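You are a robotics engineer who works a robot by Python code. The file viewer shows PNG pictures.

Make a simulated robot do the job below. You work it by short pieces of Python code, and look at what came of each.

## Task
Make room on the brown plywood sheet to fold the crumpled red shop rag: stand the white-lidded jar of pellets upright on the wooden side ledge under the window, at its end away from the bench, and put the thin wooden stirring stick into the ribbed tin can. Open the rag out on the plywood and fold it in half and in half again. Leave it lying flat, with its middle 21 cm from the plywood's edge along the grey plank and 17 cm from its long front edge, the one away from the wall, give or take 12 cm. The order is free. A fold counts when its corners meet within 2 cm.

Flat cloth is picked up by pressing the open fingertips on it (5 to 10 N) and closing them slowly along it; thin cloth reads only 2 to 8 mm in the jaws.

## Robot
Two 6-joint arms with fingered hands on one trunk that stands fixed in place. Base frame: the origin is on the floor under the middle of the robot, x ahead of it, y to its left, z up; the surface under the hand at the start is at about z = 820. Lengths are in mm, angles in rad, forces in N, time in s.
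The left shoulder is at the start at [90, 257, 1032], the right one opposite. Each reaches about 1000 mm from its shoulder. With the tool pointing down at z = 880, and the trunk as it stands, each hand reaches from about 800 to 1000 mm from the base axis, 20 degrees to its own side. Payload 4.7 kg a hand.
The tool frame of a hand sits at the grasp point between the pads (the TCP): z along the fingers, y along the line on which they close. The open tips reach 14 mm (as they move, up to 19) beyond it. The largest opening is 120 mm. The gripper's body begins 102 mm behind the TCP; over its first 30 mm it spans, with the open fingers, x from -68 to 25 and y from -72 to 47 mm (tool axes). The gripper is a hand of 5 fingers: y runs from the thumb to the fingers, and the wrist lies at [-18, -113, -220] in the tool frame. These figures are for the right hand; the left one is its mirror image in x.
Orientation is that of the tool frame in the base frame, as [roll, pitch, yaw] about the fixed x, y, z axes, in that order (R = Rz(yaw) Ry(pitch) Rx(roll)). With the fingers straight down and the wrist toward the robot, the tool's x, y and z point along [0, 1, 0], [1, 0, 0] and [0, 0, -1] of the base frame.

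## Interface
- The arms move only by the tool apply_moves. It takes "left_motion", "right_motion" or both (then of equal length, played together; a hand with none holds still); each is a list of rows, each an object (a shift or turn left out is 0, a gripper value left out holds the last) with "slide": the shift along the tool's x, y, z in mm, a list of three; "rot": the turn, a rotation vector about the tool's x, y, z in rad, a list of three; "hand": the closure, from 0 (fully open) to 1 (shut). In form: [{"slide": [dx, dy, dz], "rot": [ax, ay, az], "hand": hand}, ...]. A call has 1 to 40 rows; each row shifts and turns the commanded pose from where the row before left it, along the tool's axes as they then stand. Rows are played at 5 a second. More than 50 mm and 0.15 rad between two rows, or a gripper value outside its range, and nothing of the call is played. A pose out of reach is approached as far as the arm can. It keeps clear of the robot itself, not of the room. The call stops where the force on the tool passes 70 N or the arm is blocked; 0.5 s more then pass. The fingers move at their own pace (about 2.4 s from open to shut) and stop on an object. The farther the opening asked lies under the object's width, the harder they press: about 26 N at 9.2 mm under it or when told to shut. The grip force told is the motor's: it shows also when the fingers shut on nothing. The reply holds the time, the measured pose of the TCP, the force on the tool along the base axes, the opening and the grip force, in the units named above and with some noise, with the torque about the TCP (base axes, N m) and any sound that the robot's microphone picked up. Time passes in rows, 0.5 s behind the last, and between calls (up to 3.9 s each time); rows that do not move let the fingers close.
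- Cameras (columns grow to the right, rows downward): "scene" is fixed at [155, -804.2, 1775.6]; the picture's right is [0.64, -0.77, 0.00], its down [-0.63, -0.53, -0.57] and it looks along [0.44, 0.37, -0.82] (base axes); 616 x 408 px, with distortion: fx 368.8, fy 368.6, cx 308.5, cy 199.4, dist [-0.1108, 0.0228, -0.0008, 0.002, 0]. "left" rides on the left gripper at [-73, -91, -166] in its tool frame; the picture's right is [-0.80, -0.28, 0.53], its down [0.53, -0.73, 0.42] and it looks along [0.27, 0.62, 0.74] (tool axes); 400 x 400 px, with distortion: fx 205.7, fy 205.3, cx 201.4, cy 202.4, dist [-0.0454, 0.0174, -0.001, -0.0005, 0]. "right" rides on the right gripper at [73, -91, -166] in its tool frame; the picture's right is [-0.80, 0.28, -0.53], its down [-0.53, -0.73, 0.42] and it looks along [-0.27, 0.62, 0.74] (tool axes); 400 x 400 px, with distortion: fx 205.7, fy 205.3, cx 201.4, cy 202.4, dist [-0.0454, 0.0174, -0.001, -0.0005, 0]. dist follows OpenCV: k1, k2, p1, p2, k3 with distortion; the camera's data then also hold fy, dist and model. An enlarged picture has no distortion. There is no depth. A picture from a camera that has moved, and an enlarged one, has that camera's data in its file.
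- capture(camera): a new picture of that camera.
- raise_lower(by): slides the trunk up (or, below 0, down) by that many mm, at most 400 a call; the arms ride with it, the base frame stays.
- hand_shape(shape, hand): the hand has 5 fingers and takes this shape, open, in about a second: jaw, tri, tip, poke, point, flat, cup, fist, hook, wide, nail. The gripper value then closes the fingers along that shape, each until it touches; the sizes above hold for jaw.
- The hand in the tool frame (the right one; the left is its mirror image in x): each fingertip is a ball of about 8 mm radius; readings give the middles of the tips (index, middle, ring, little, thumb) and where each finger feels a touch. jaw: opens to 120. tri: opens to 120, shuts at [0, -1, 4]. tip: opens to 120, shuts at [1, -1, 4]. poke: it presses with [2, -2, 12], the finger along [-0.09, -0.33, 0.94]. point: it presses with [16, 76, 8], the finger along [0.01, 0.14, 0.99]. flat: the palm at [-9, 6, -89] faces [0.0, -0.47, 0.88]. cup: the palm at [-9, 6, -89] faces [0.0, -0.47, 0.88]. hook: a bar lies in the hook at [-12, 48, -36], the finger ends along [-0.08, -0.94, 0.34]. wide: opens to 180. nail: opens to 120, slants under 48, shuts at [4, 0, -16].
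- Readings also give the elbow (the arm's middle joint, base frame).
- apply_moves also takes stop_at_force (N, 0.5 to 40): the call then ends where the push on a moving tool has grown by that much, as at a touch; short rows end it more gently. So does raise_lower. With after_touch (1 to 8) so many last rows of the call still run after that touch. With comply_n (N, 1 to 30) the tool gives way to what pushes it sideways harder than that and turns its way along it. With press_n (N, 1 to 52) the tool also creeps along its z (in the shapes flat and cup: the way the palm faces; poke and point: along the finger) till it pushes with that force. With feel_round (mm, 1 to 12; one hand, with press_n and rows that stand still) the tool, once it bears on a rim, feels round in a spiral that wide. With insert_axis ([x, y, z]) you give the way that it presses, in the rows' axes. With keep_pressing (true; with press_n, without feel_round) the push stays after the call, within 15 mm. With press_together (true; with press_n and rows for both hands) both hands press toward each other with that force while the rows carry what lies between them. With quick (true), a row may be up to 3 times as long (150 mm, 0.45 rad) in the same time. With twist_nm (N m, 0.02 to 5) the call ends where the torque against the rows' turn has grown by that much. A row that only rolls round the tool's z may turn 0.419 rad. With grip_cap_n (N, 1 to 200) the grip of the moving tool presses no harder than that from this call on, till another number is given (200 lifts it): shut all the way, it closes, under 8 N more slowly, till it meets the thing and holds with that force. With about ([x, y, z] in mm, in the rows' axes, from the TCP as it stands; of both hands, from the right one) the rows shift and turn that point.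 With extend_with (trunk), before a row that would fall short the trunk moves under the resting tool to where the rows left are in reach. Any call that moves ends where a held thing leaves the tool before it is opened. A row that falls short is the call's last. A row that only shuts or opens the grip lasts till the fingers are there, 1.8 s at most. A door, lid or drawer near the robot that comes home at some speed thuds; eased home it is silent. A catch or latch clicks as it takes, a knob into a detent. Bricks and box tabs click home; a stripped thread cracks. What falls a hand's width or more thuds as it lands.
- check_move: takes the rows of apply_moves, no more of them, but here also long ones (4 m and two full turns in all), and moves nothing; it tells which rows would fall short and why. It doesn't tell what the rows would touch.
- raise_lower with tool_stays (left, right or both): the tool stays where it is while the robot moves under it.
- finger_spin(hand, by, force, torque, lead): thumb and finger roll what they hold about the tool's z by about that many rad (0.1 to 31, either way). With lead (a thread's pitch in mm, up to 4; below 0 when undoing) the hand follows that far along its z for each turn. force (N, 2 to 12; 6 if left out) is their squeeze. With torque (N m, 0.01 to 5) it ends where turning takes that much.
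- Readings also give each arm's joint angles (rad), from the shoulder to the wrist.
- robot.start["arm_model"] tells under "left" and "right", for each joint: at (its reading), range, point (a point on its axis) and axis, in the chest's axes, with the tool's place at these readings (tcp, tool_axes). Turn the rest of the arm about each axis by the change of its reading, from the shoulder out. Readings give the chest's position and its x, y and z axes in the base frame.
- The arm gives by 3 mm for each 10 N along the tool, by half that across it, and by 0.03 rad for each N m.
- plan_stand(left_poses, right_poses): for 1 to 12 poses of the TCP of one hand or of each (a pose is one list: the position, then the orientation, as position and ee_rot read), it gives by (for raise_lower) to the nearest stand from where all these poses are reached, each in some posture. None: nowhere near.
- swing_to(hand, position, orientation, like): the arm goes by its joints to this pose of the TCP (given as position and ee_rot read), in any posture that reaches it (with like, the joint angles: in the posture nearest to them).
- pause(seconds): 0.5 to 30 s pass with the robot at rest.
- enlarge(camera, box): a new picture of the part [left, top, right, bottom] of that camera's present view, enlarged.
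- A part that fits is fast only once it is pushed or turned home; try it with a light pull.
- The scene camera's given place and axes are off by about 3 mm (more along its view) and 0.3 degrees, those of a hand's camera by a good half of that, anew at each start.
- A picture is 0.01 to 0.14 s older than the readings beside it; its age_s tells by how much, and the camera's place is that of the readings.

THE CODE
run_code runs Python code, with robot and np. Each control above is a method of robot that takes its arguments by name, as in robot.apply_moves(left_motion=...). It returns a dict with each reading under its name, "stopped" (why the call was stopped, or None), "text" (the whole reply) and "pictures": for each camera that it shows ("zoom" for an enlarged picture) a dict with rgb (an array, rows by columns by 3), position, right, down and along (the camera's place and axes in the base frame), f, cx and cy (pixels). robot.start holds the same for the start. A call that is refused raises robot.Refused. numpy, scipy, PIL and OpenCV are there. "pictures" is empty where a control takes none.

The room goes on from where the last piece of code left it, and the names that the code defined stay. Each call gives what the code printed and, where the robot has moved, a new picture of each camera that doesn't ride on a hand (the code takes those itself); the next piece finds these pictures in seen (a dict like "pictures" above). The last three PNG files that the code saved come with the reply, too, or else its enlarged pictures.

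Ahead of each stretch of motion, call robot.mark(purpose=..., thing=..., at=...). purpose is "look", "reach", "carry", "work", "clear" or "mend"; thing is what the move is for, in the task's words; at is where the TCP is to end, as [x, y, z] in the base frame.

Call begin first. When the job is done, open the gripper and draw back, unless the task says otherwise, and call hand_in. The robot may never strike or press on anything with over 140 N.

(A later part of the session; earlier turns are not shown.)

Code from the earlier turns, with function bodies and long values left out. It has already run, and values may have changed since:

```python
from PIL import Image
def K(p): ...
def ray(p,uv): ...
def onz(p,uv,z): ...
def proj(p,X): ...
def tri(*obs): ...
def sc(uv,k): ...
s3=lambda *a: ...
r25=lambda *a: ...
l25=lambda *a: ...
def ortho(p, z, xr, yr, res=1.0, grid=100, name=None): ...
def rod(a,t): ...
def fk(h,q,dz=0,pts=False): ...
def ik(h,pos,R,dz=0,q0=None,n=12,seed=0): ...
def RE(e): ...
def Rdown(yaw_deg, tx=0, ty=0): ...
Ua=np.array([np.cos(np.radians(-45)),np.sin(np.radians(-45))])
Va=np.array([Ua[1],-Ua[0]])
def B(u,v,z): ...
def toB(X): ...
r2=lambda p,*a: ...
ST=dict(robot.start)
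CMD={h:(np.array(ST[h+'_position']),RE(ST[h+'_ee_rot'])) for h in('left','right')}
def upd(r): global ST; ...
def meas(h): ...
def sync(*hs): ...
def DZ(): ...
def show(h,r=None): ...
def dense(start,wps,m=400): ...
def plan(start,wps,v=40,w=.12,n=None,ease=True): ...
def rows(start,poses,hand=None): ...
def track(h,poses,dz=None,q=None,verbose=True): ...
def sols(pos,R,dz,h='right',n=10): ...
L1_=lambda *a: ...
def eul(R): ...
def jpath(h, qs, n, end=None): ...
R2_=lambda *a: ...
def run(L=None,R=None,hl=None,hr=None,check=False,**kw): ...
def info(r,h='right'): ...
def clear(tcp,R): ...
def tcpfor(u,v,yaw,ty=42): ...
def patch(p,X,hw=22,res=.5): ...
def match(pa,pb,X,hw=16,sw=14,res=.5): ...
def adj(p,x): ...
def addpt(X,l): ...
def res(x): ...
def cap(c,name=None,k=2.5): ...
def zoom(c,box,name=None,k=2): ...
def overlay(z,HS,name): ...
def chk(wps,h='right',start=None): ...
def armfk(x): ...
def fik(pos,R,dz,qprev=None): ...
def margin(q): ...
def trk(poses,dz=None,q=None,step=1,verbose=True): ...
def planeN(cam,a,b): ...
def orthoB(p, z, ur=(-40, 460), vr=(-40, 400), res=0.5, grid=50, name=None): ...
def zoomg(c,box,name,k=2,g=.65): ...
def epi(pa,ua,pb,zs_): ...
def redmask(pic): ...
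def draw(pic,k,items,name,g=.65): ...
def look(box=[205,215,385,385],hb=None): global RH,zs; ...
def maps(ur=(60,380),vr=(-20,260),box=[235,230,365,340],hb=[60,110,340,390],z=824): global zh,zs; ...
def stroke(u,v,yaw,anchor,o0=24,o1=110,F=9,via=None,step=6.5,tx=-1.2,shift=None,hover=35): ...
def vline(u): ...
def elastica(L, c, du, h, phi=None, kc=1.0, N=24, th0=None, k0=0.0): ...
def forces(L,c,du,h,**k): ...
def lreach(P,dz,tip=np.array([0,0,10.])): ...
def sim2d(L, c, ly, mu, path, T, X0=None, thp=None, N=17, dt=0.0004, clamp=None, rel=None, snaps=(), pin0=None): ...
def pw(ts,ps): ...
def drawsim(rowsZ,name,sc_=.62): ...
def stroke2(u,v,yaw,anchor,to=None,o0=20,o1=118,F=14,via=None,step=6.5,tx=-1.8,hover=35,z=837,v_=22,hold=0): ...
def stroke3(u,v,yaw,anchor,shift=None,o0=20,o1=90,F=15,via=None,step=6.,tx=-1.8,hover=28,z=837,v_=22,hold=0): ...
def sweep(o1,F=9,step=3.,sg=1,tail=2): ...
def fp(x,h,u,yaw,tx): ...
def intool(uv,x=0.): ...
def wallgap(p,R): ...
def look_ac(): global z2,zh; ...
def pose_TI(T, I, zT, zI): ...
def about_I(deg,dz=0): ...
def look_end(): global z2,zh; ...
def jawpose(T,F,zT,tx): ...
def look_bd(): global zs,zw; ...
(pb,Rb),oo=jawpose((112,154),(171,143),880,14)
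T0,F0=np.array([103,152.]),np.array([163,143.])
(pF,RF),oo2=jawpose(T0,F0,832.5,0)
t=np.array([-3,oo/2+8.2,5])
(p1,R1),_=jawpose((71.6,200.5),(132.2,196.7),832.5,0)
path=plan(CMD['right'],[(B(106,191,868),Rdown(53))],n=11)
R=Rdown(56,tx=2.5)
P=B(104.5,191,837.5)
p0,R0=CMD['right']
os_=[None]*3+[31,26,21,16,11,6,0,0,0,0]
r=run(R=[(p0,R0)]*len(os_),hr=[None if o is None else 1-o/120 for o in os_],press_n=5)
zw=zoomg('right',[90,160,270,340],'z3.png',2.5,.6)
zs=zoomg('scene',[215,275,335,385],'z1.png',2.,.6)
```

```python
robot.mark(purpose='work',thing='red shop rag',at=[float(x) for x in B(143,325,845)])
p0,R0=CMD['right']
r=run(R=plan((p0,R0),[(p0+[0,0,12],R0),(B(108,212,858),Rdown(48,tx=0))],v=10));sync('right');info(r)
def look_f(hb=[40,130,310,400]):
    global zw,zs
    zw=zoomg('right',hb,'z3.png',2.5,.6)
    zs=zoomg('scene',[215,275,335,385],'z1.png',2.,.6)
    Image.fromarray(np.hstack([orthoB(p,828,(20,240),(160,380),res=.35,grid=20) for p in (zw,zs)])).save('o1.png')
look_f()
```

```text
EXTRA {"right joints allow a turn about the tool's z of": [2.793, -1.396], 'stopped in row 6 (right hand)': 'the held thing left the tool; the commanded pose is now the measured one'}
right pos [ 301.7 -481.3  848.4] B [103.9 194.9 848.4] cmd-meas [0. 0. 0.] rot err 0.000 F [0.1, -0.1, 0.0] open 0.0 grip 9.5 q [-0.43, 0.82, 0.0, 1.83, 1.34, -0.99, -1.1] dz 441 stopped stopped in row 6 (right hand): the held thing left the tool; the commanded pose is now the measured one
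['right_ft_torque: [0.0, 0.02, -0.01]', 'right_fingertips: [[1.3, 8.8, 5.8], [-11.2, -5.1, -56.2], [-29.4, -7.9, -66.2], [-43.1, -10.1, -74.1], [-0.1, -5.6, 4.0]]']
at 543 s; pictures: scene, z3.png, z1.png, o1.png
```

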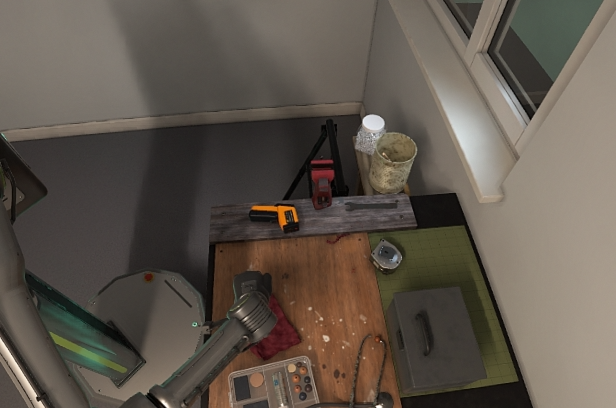

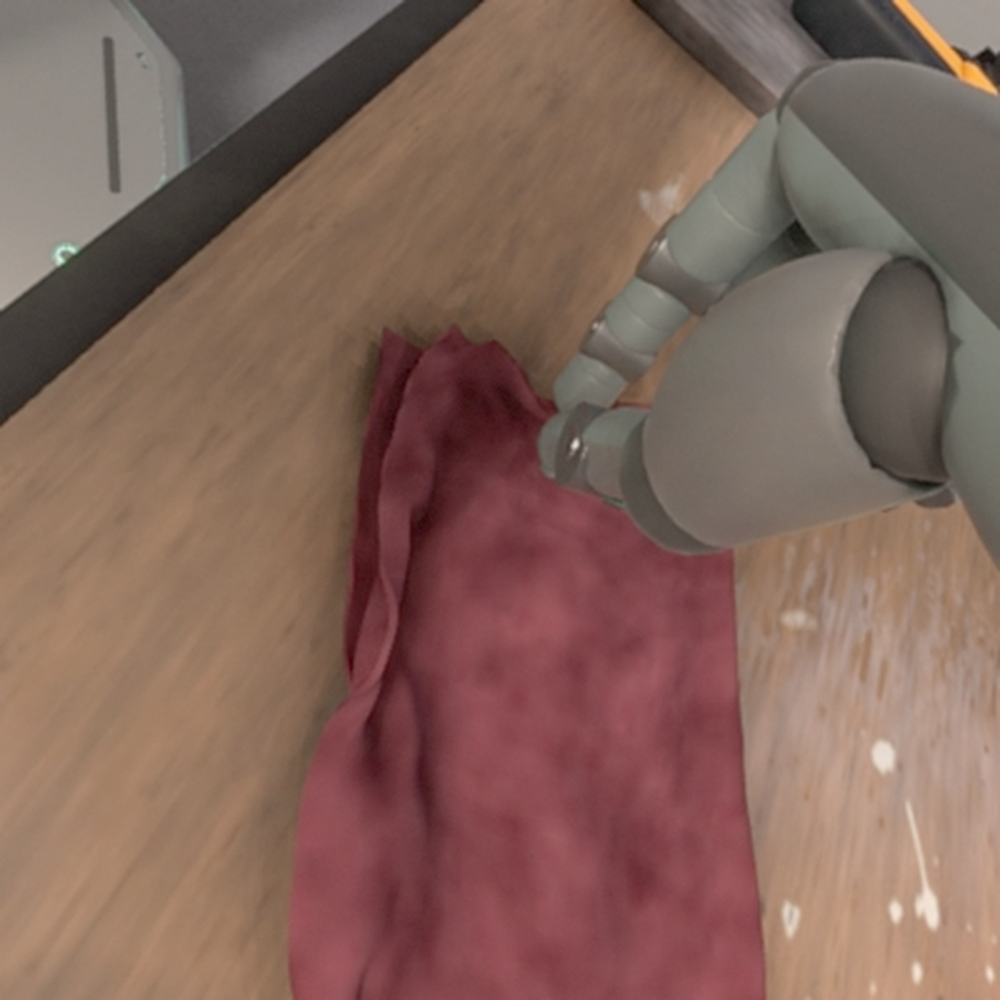

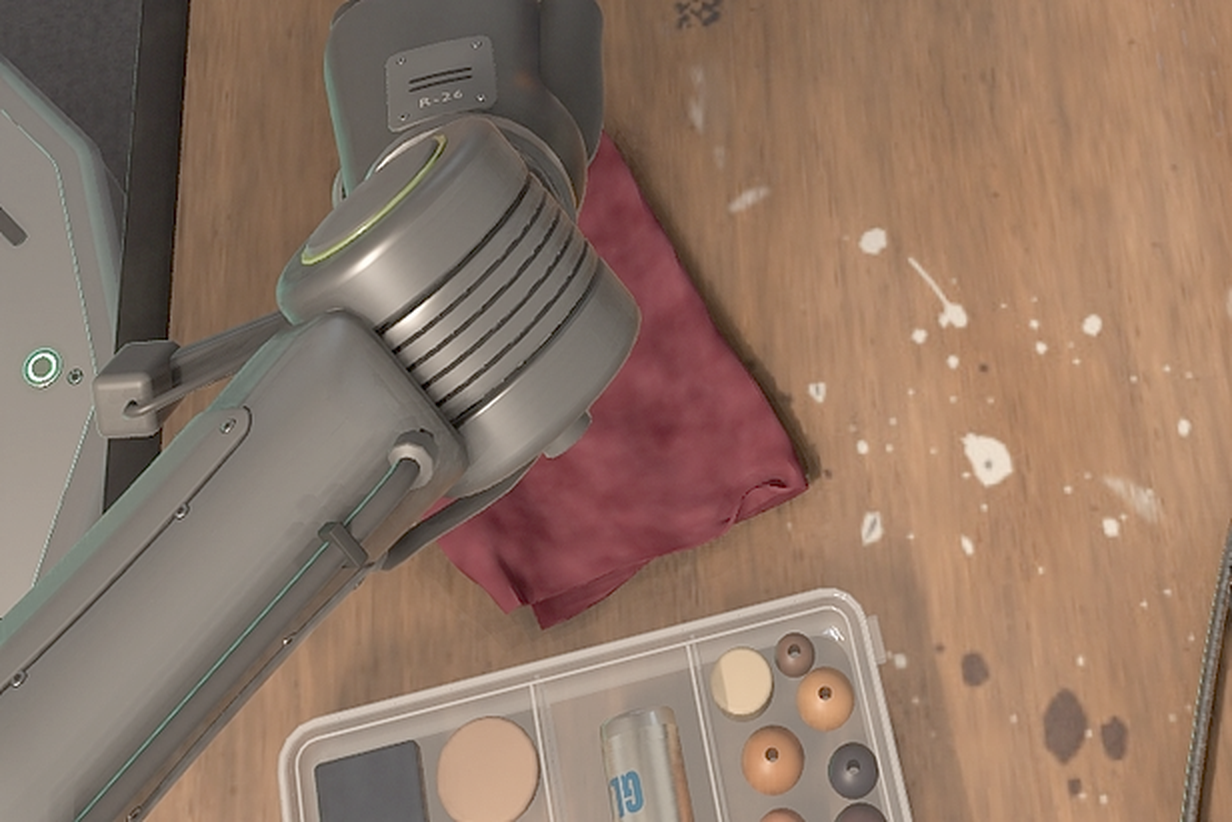

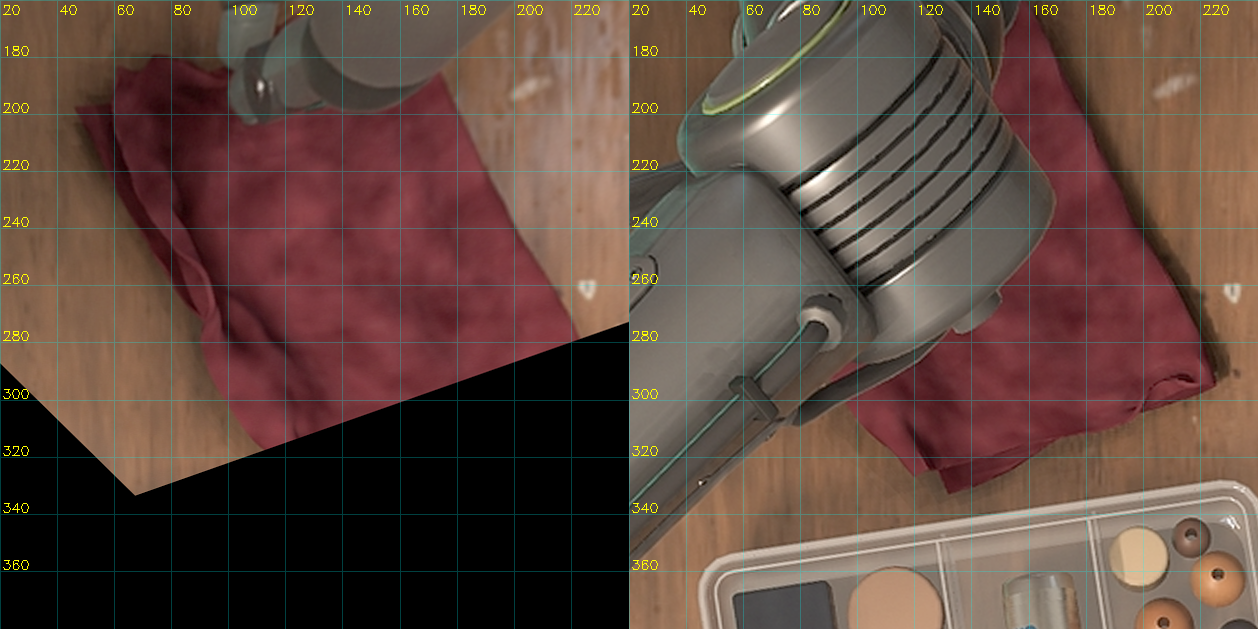

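```python
robot.mark(purpose='mend',thing='red shop rag',at=[float(x) for x in B(125,215,890)])
p0,R0=CMD['right']
r=run(R=plan((p0,R0),[(p0+[0,0,20],R0),(B(125,215,890),Rdown(45))],v=20));sync('right')
r=upd(robot.hand_shape(shape='jaw',hand='right'))
look_f([20,110,310,400])
zq=zoomg('right',[90,170,230,310],'z2.png',2.5,.6)
```

```text
EXTRA {"right joints allow a turn about the tool's z of": [2.443, -1.571]}
right pos [ 303.9 -508.9  892.3] B [125.  212.8 892.3] cmd-meas [-1.5 -1.5 -2.3] rot err 0.006 F [-0.1, 0.3, 0.0] open 0.0 grip 25.7 q [-0.5, 0.97, 0.0, 1.89, 1.43, -0.82, -0.95] dz 441 stopped None
at 546 s; pictures: scene, z1.png, o1.png, z2.png
```

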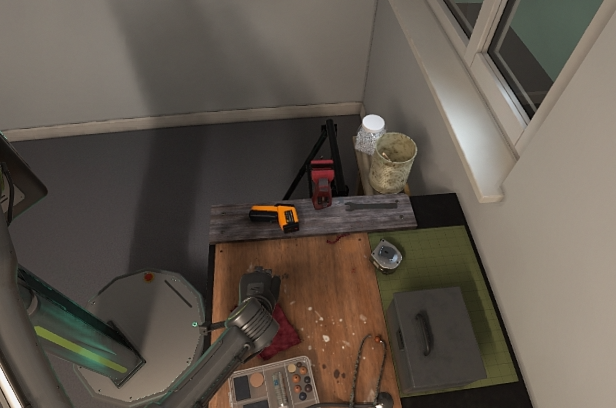

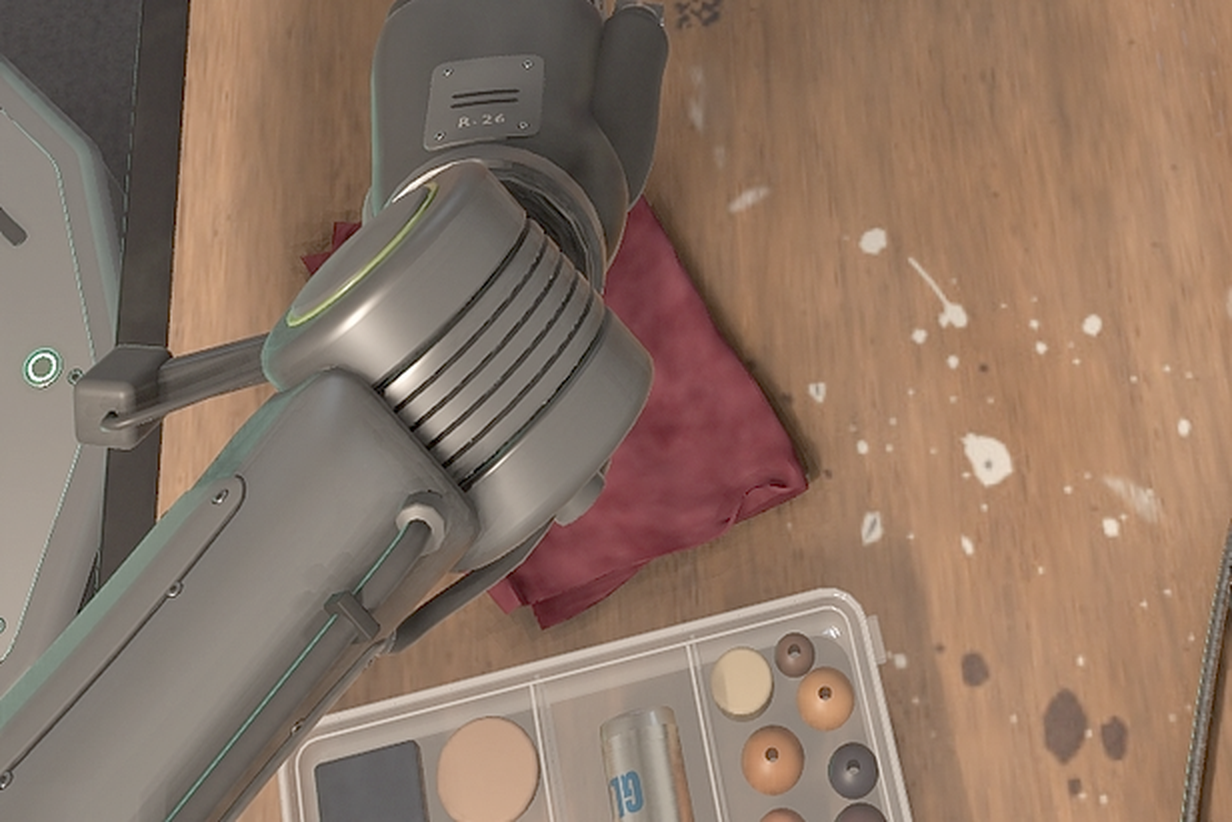

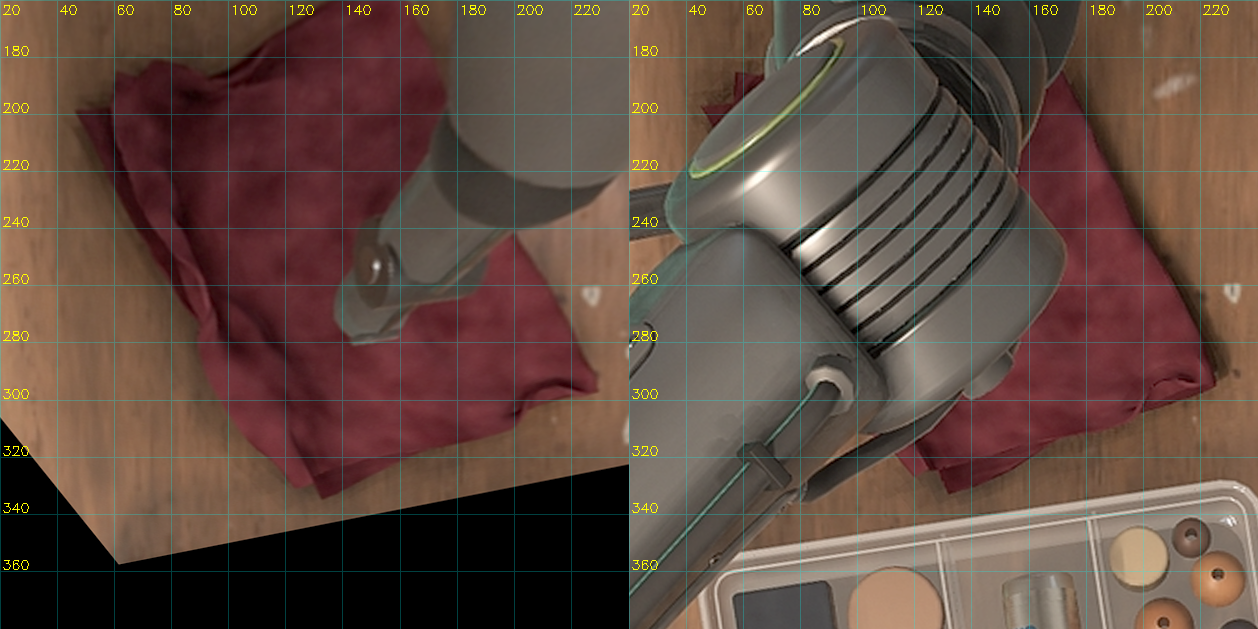

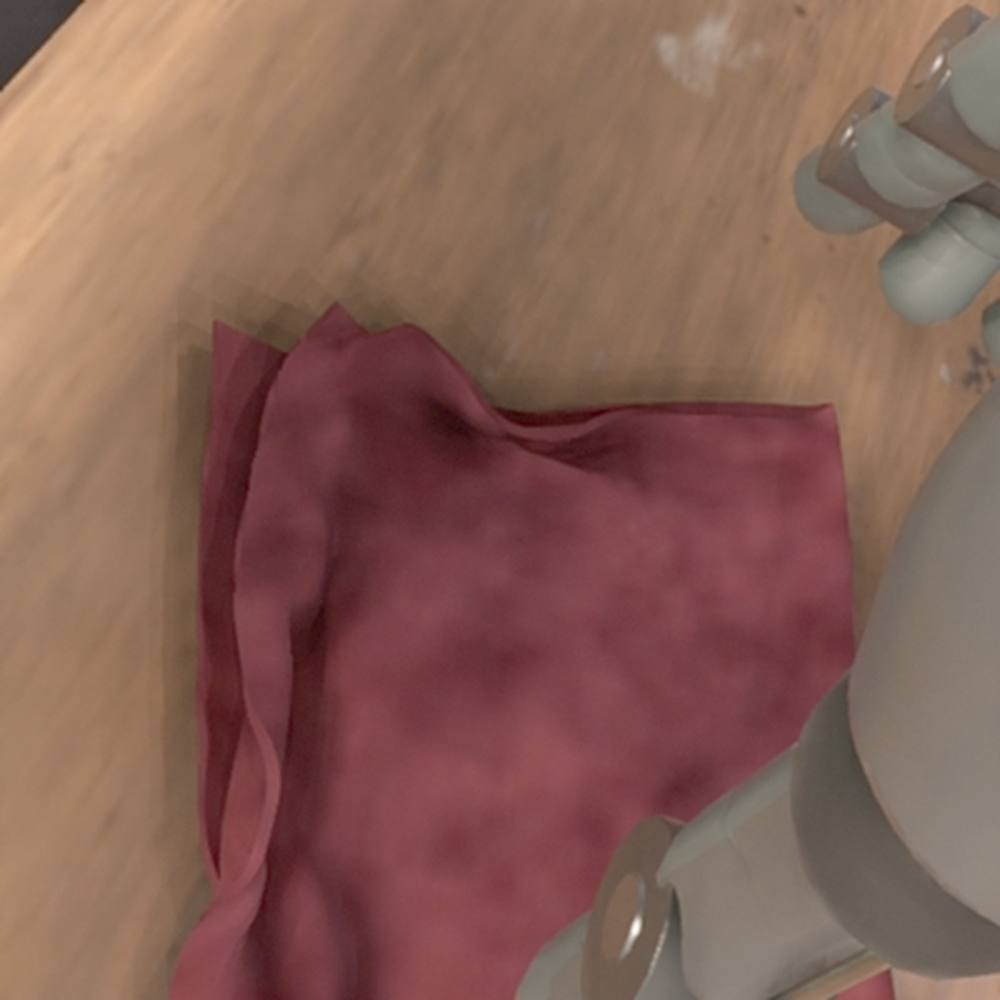

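```python
for nm,a,b in [('D',(215,320),(302,258)),('B',(337,302),(335,221))]:
    X,e=tri((zq,np.array(a)/2.5),(zs,np.array(b)/2));print(nm,toB(X).round(1),e)
for nm,a,z in [('HL',(832,405),830),('e1',(620,408),828),('e2',(500,410),828),('e3',(405,325),838)]:
    print(nm,toB(onz(zq,np.array(a)/2.5,z)).round(1))
for nm,b in [('C',(541,629)),('A',(505,614)),('HR',(807,487))]: print(nm,toB(onz(zs,np.array(b)/2,829)).round(1))
```

```text
D [ 46.3 198.4 828.3] [0.4, 0.4]
B [ 60.3 190.  839.8] [0.9, 0.9]
HL [155.2 149.  830. ]
e1 [115.1 173.8 828. ]
e2 [ 95.1 186.7 828. ]
e3 [ 72.3 187.2 838. ]
C [131.8 333.  829. ]
A [119.6 327.1 829. ]
HR [225.2 294.9 829. ]
at 546 s; pictures: none, as the robot has not moved
```

```python
(pb,Rb),oo=jawpose((72,196),(141,174),833.5,0)
Rb=Rb@rod([0,1,0],np.radians(-2))
print((Rb@[7,36,5])[2],(Rb@[-13,36,5])[2])
robot.mark(purpose='mend',thing='red shop rag',at=[float(x) for x in B(75,195,835)])
path=plan(CMD['right'],[(pb+[0,0,32],Rb),(pb,Rb)],n=15)
if run(R=path,check=True):
  r=run(R=path,hr=1-oo/120)
  if abs(ST['right_opening']-oo)<4 and not r['stopped']:
    p0,R0=CMD['right']
    r=run(R=[(p0,R0)]*4,press_n=9,grip_cap_n=1);info(r)
    zq=zoomg('right',[100,200,240,340],'z2.png',2.5,.6)
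    p0,R0=CMD['right'];yh=R0[:,1]*[1,1,0]
    r=run(R=[(p0-s*yh,R0) for s in np.r_[np.linspace(0,(120-oo)/2,7)[1:],(120-oo)/2]],hr=0.0);info(r)
    zw=zoomg('right',[60,130,330,400],'z3.png',2.5,.6)
    zs=zoomg('scene',[215,275,335,385],'z1.png',2.,.6)
```

```text
-5.241250612012985 -4.543260677962966
every row is in reach
EXTRA {"right joints allow a turn about the tool's z of": [1.571, -2.793]}
right pos [ 311.2 -476.3  838.3] B [107.1 184.6 838.3] cmd-meas [-0.5 -0.1 -1.3] rot err 0.009 F [0.7, -0.4, 3.0] open 56.2 grip 0.0 q [-0.52, 0.45, 0.0, 2.08, 0.03, -1.02, 0.65] dz 441 stopped None
EXTRA {'left_mean force': [0.07, -0.3, 0.24], 'right_mean force': [-0.58, -0.68, 7.47], "right joints allow a turn about the tool's z of": [1.571, -2.793]}
right pos [ 311.6 -476.4  838.3] B [107.5 184.4 838.3] cmd-meas [0. 0. 0.] rot err 0.000 F [-0.2, 0.0, 9.4] open 54.2 grip 0.1 q [-0.52, 0.45, 0.0, 2.08, 0.02, -1.01, 0.66] dz 441 stopped None
['right_ft_torque: [0.03, 0.02, -0.03]', 'right_fingertips: [[7.9, 35.3, 4.7], [-12.9, 36.6, 3.5], [-31.9, 37.0, -0.2], [-51.4, 39.9, -14.5], [-0.2, -37.1, 4.4]]']
EXTRA {"right joints allow a turn about the tool's z of": [1.571, -2.793]}
right pos [ 283.8 -464.1  835.5] B [ 79.1 195.4 835.5] cmd-meas [-0.8  2.7  2.8] rot err 0.003 F [1.0, -0.5, 3.8] open 113.8 grip 0.1 q [-0.58, 0.4, 0.0, 2.12, -0.01, -0.98, 0.64] dz 441 stopped None
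['right_ft_torque: [-0.14, -0.17, 0.02]', 'right_fingertips: [[7.5, 67.0, 3.5], [-13.4, 69.5, 3.4], [-32.9, 68.8, 1.0], [-51.5, 66.3, -22.3], [0.3, -69.4, 2.2]]']
at 554 s; pictures: scene, z2.png, z3.png, z1.png
```

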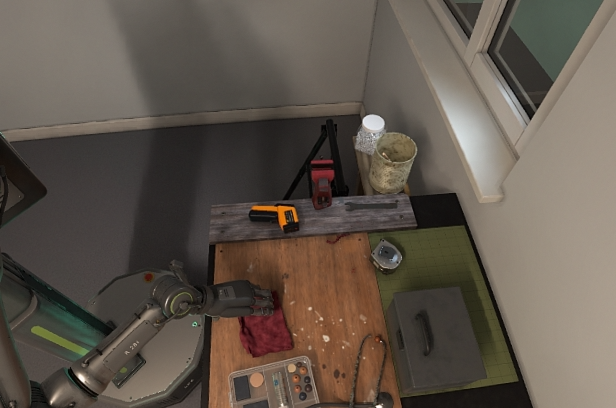

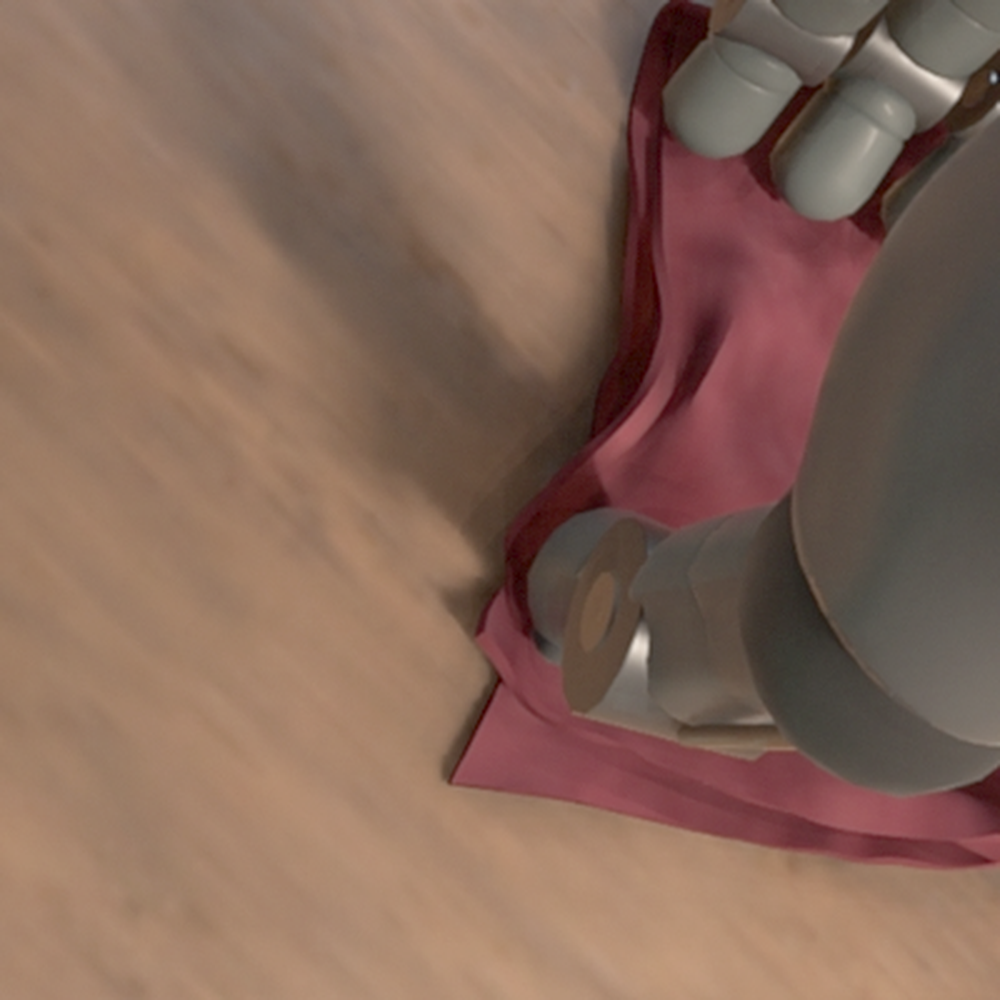

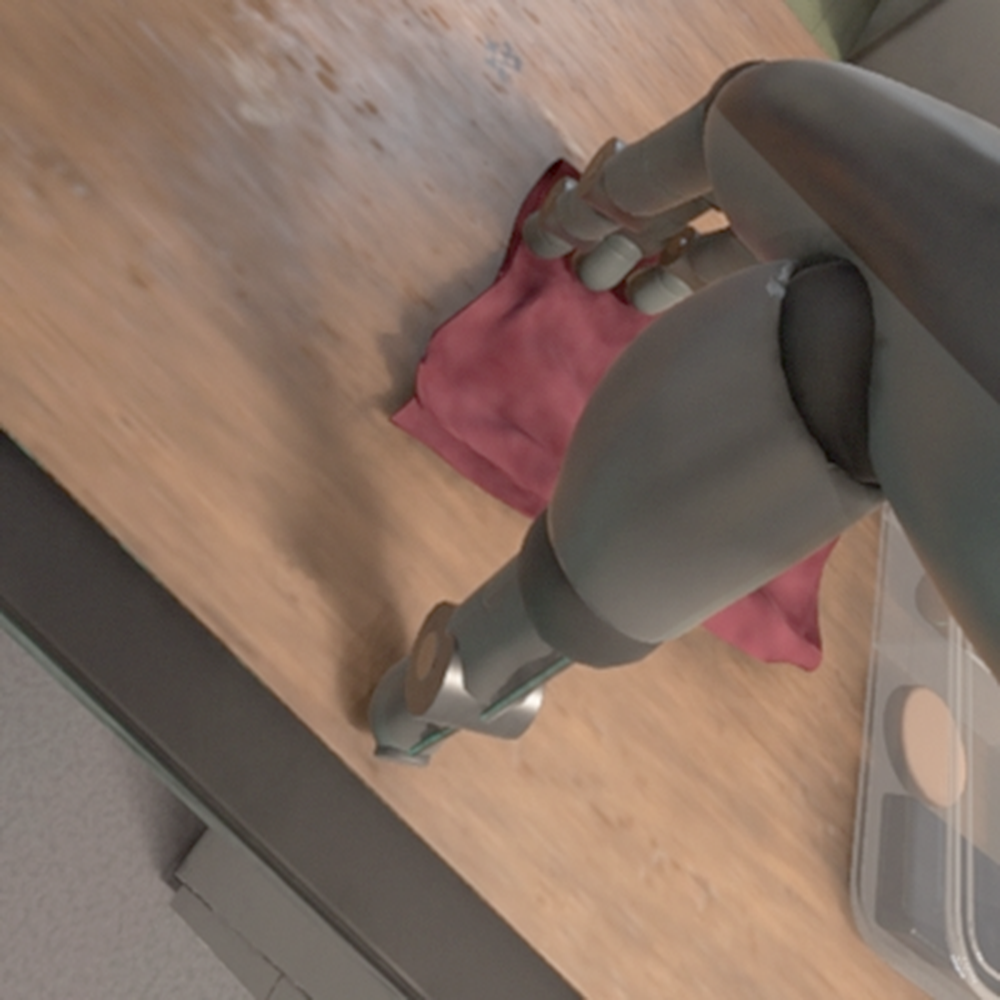

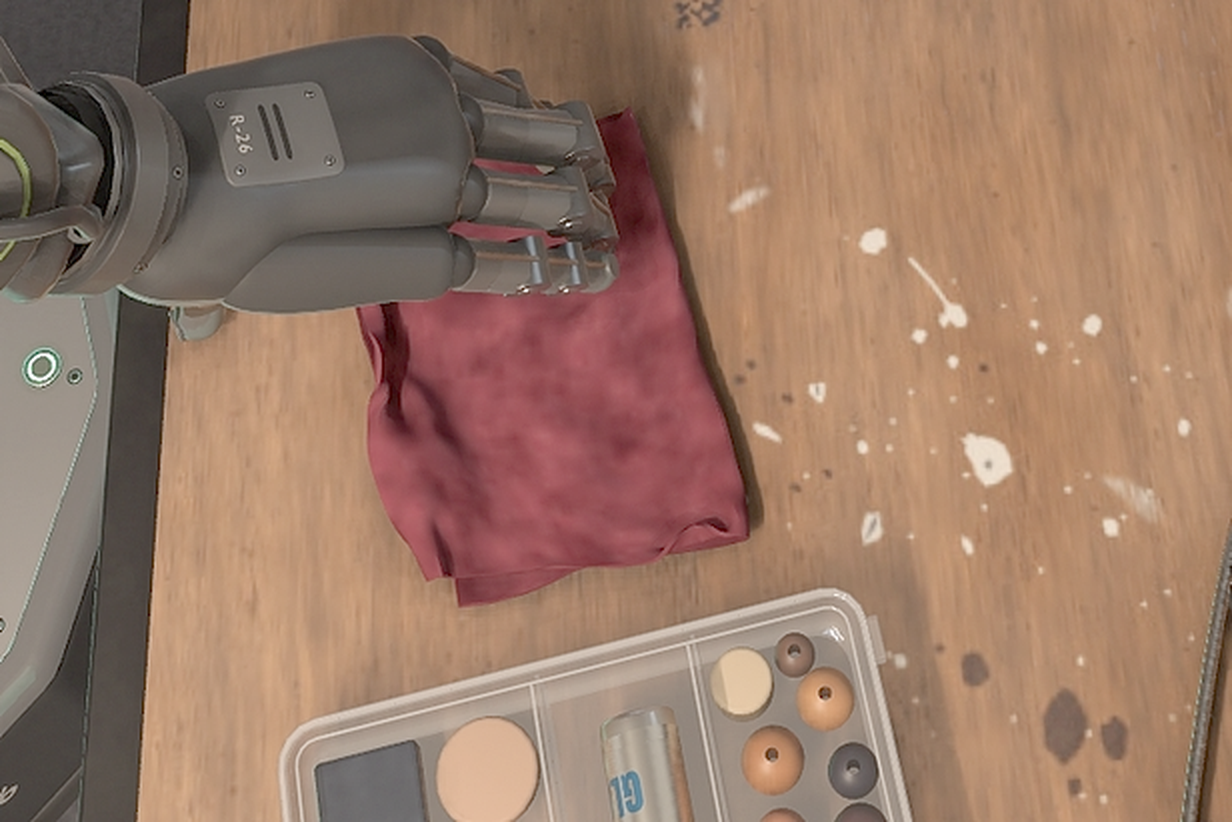

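```python
zq=zoomg('right',[140,180,230,270],'z2.png',2.5,.6)
Image.fromarray(np.hstack([orthoB(p,828,(20,240),(120,360),res=.35,grid=20) for p in (zw,zs)])).save('o1.png')
```

```text
at 554 s; pictures: z2.png, o1.png
```

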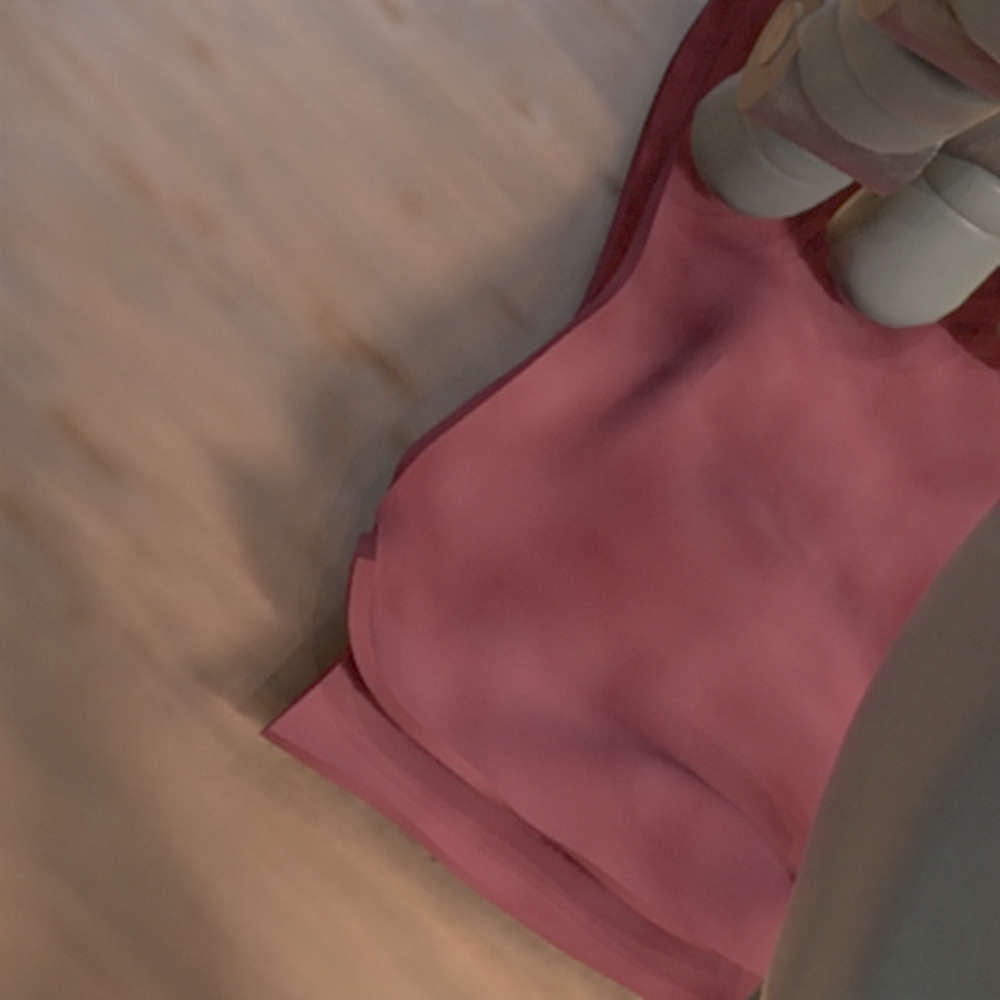

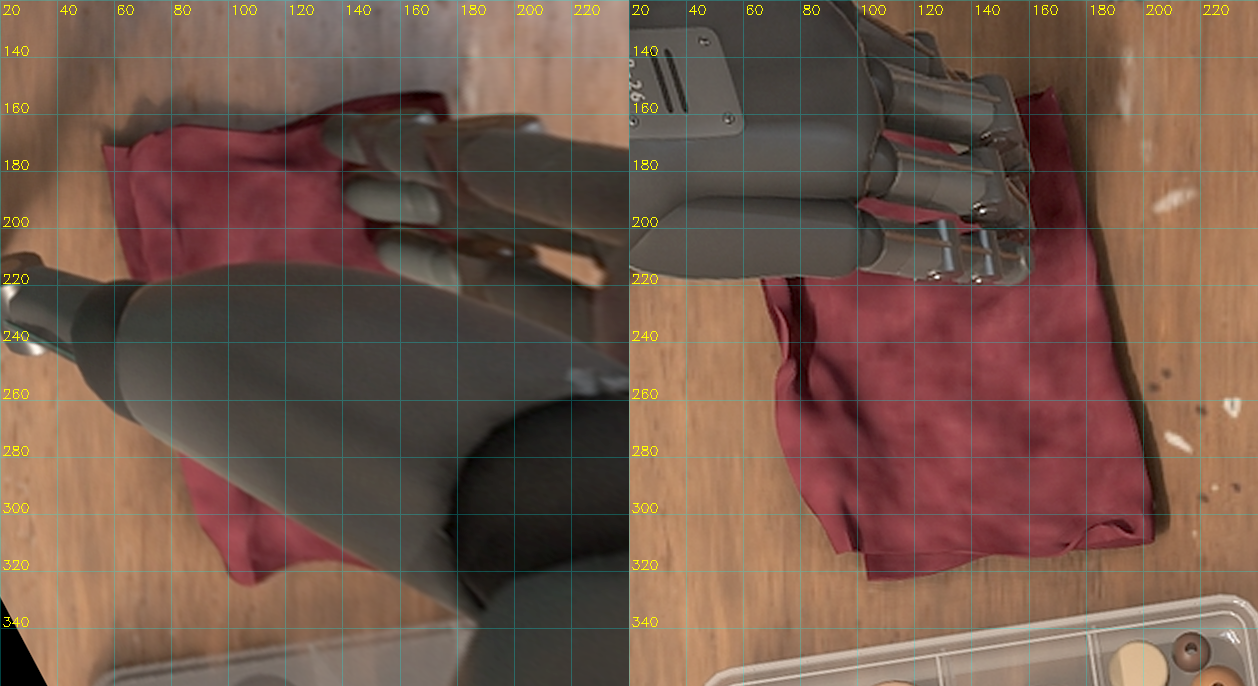

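```python
tM=np.array([-13,68.5,5.])
def poseM(u,v,z,yaw=54,tx=28):
    R=Rdown(yaw,tx=tx);return (B(u,v,z)-R@tM,R)
robot.mark(purpose='reach',thing='red shop rag',at=[float(x) for x in poseM(117,143,830)[0]])
p0,R0=CMD['right']
path=plan((p0,R0),[(p0+[0,0,30],R0),(B(105,195,895),Rdown(15,tx=10)),poseM(116,141,850)],v=24,w=.13)
if run(R=path,check=True) and run(R=plan(CMD['right'],[poseM(116,141,850),poseM(117,143,829),poseM(163,322,829,53)],n=30),check=True):
    r=run(R=path,grip_cap_n=200);sync('right');info(r)
    look_f([20,110,310,400])
    zq=zoomg('right',[130,130,250,250],'z2.png',2.5,.6)
    Image.open('z3.png').save('z3.png')
```

```text
every row is in reach
every row is in reach
EXTRA {"right joints allow a turn about the tool's z of": [2.793, -0.698]}
right pos [ 303.2 -491.6  880.9] B [112.3 201.1 880.9] cmd-meas [0.4 0.5 5.7] rot err 0.007 F [0.7, 0.0, 0.1] open 114.0 grip 0.1 q [-0.26, 0.72, 0.0, 2.02, 0.81, -1.55, -0.73] dz 441 stopped None
['right_ft_torque: [-0.01, -0.02, 0.02]', 'right_fingertips: [[8.2, 67.7, 4.6], [-13.1, 69.0, 5.0], [-32.9, 68.8, 1.0], [-51.5, 66.3, -22.3], [0.3, -69.4, 2.2]]']
at 557 s; pictures: scene, o1.png, z2.png, z3.png
```

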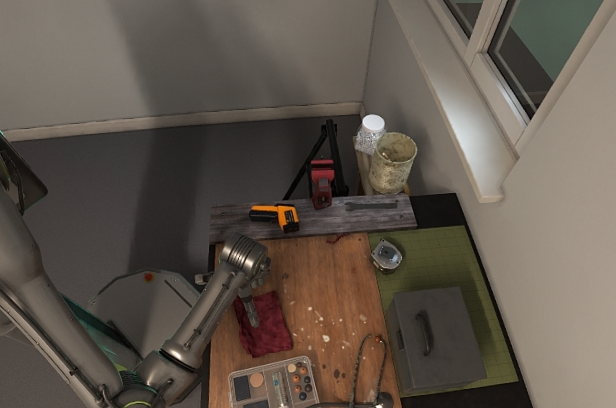

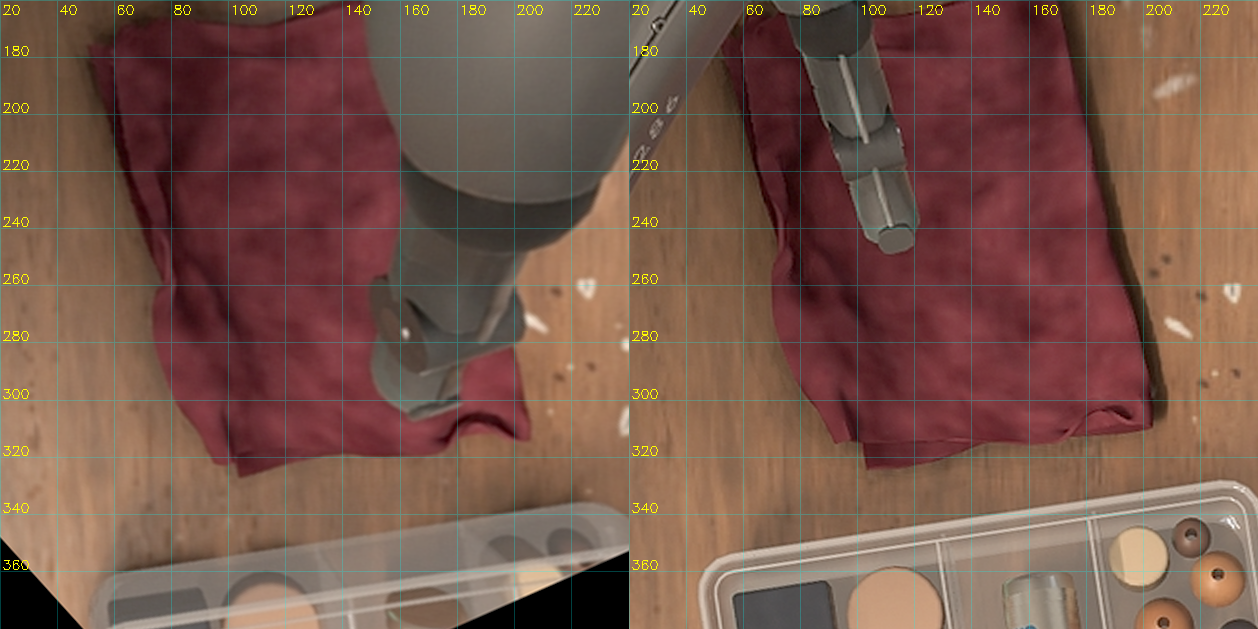

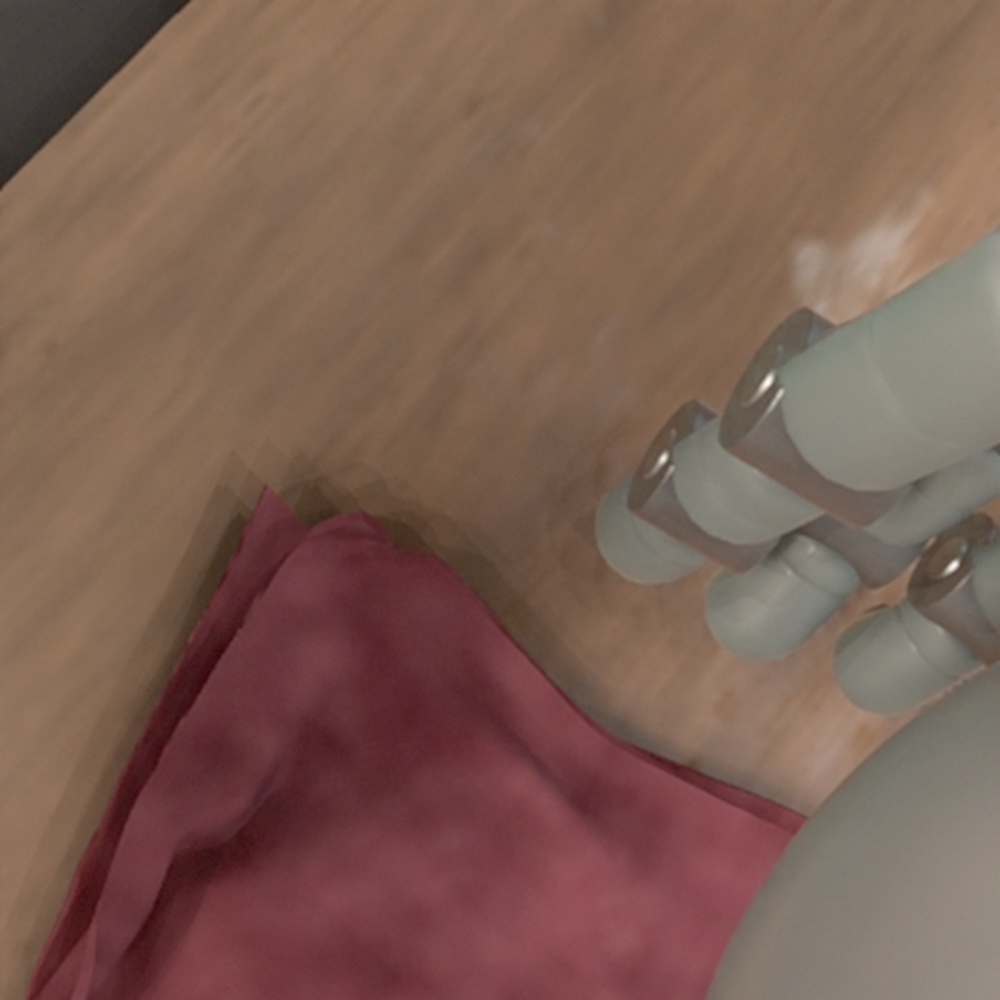

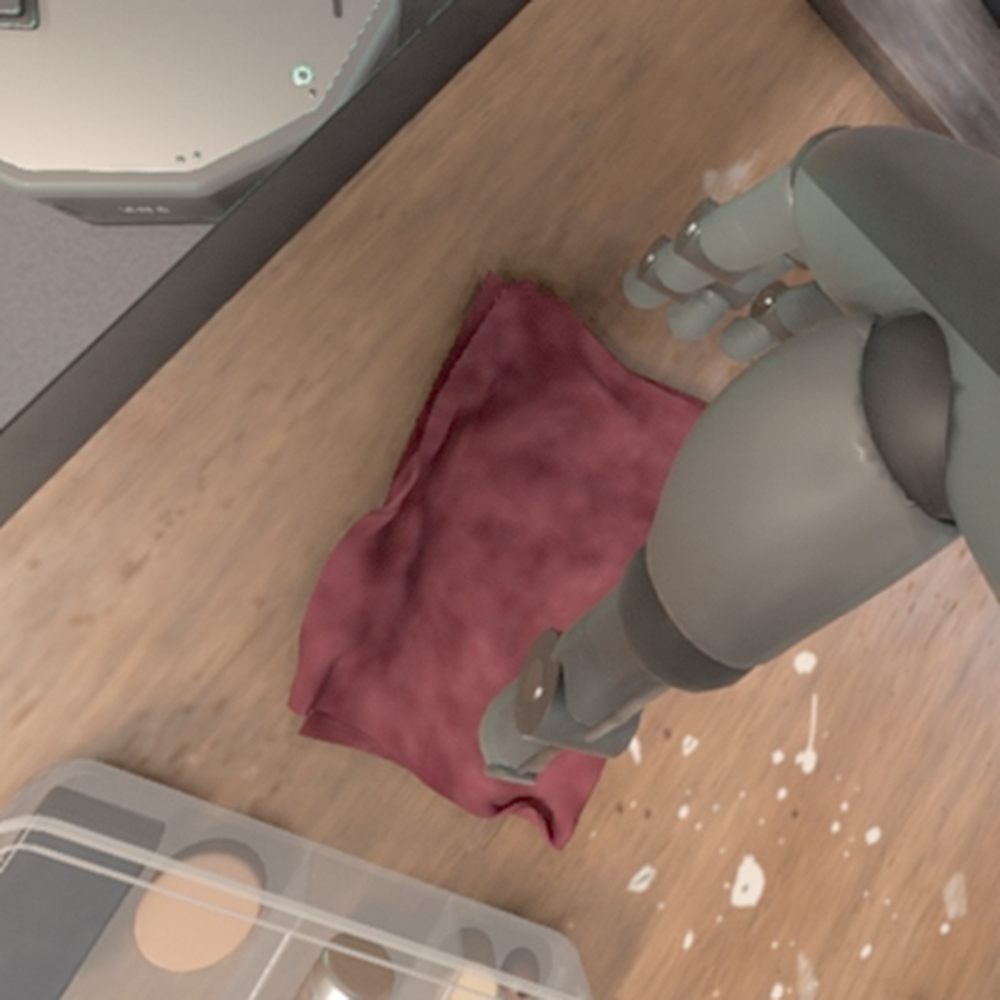

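```python
robot.mark(purpose='work',thing='red shop rag',at=[float(x) for x in poseM(163,322,829,53)[0]])
r=run(R=plan(CMD['right'],[poseM(117.5,146,830.5)],v=10))
p0,R0=CMD['right']
d=np.array([.237,.972]);dv=np.r_[d[0]*Ua+d[1]*Va,0]
r=run(R=[(p0,R0)]*3+plan((p0,R0),[(p0+66*dv,R0)],v=8),press_n=3);info(r)
def Mnow():
    p,R=meas('right');return toB(p+R@np.array(ST['right_fingertips'][1])).round(1)
print(Mnow())
look_f([20,110,310,400]);Image.open('z3.png').save('z3.png')
```

```text
EXTRA {"right joints allow a turn about the tool's z of": [2.793, -0.873]}
right pos [ 301.8 -496.1  867.9] B [114.5 205.3 867.9] cmd-meas [-0.6  0.4 -0.8] rot err 0.007 F [-0.5, 0.1, -0.2] open 114.0 grip 0.0 q [-0.27, 0.7, 0.0, 1.99, 0.78, -1.52, -0.75] dz 441 stopped None
EXTRA {"right joints allow a turn about the tool's z of": [2.793, -0.873]}
right pos [ 268.5 -551.5  866.5] B [130.1 268.  866.5] cmd-meas [0. 0. 0.] rot err 0.000 F [0.3, 0.0, -0.4] open 113.9 grip 0.1 q [-0.37, 0.86, 0.0, 1.94, 0.92, -1.34, -0.8] dz 441 stopped None
['right_ft_torque: [0.01, -0.02, -0.01]', 'right_fingertips: [[8.2, 67.7, 4.6], [-13.1, 69.0, 5.0], [-32.9, 68.8, 1.0], [-51.5, 66.3, -22.3], [0.3, -69.4, 2.2]]']
[134.1 208.  829.9]
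at 564 s; pictures: scene, z1.png, o1.png, z3.png
```

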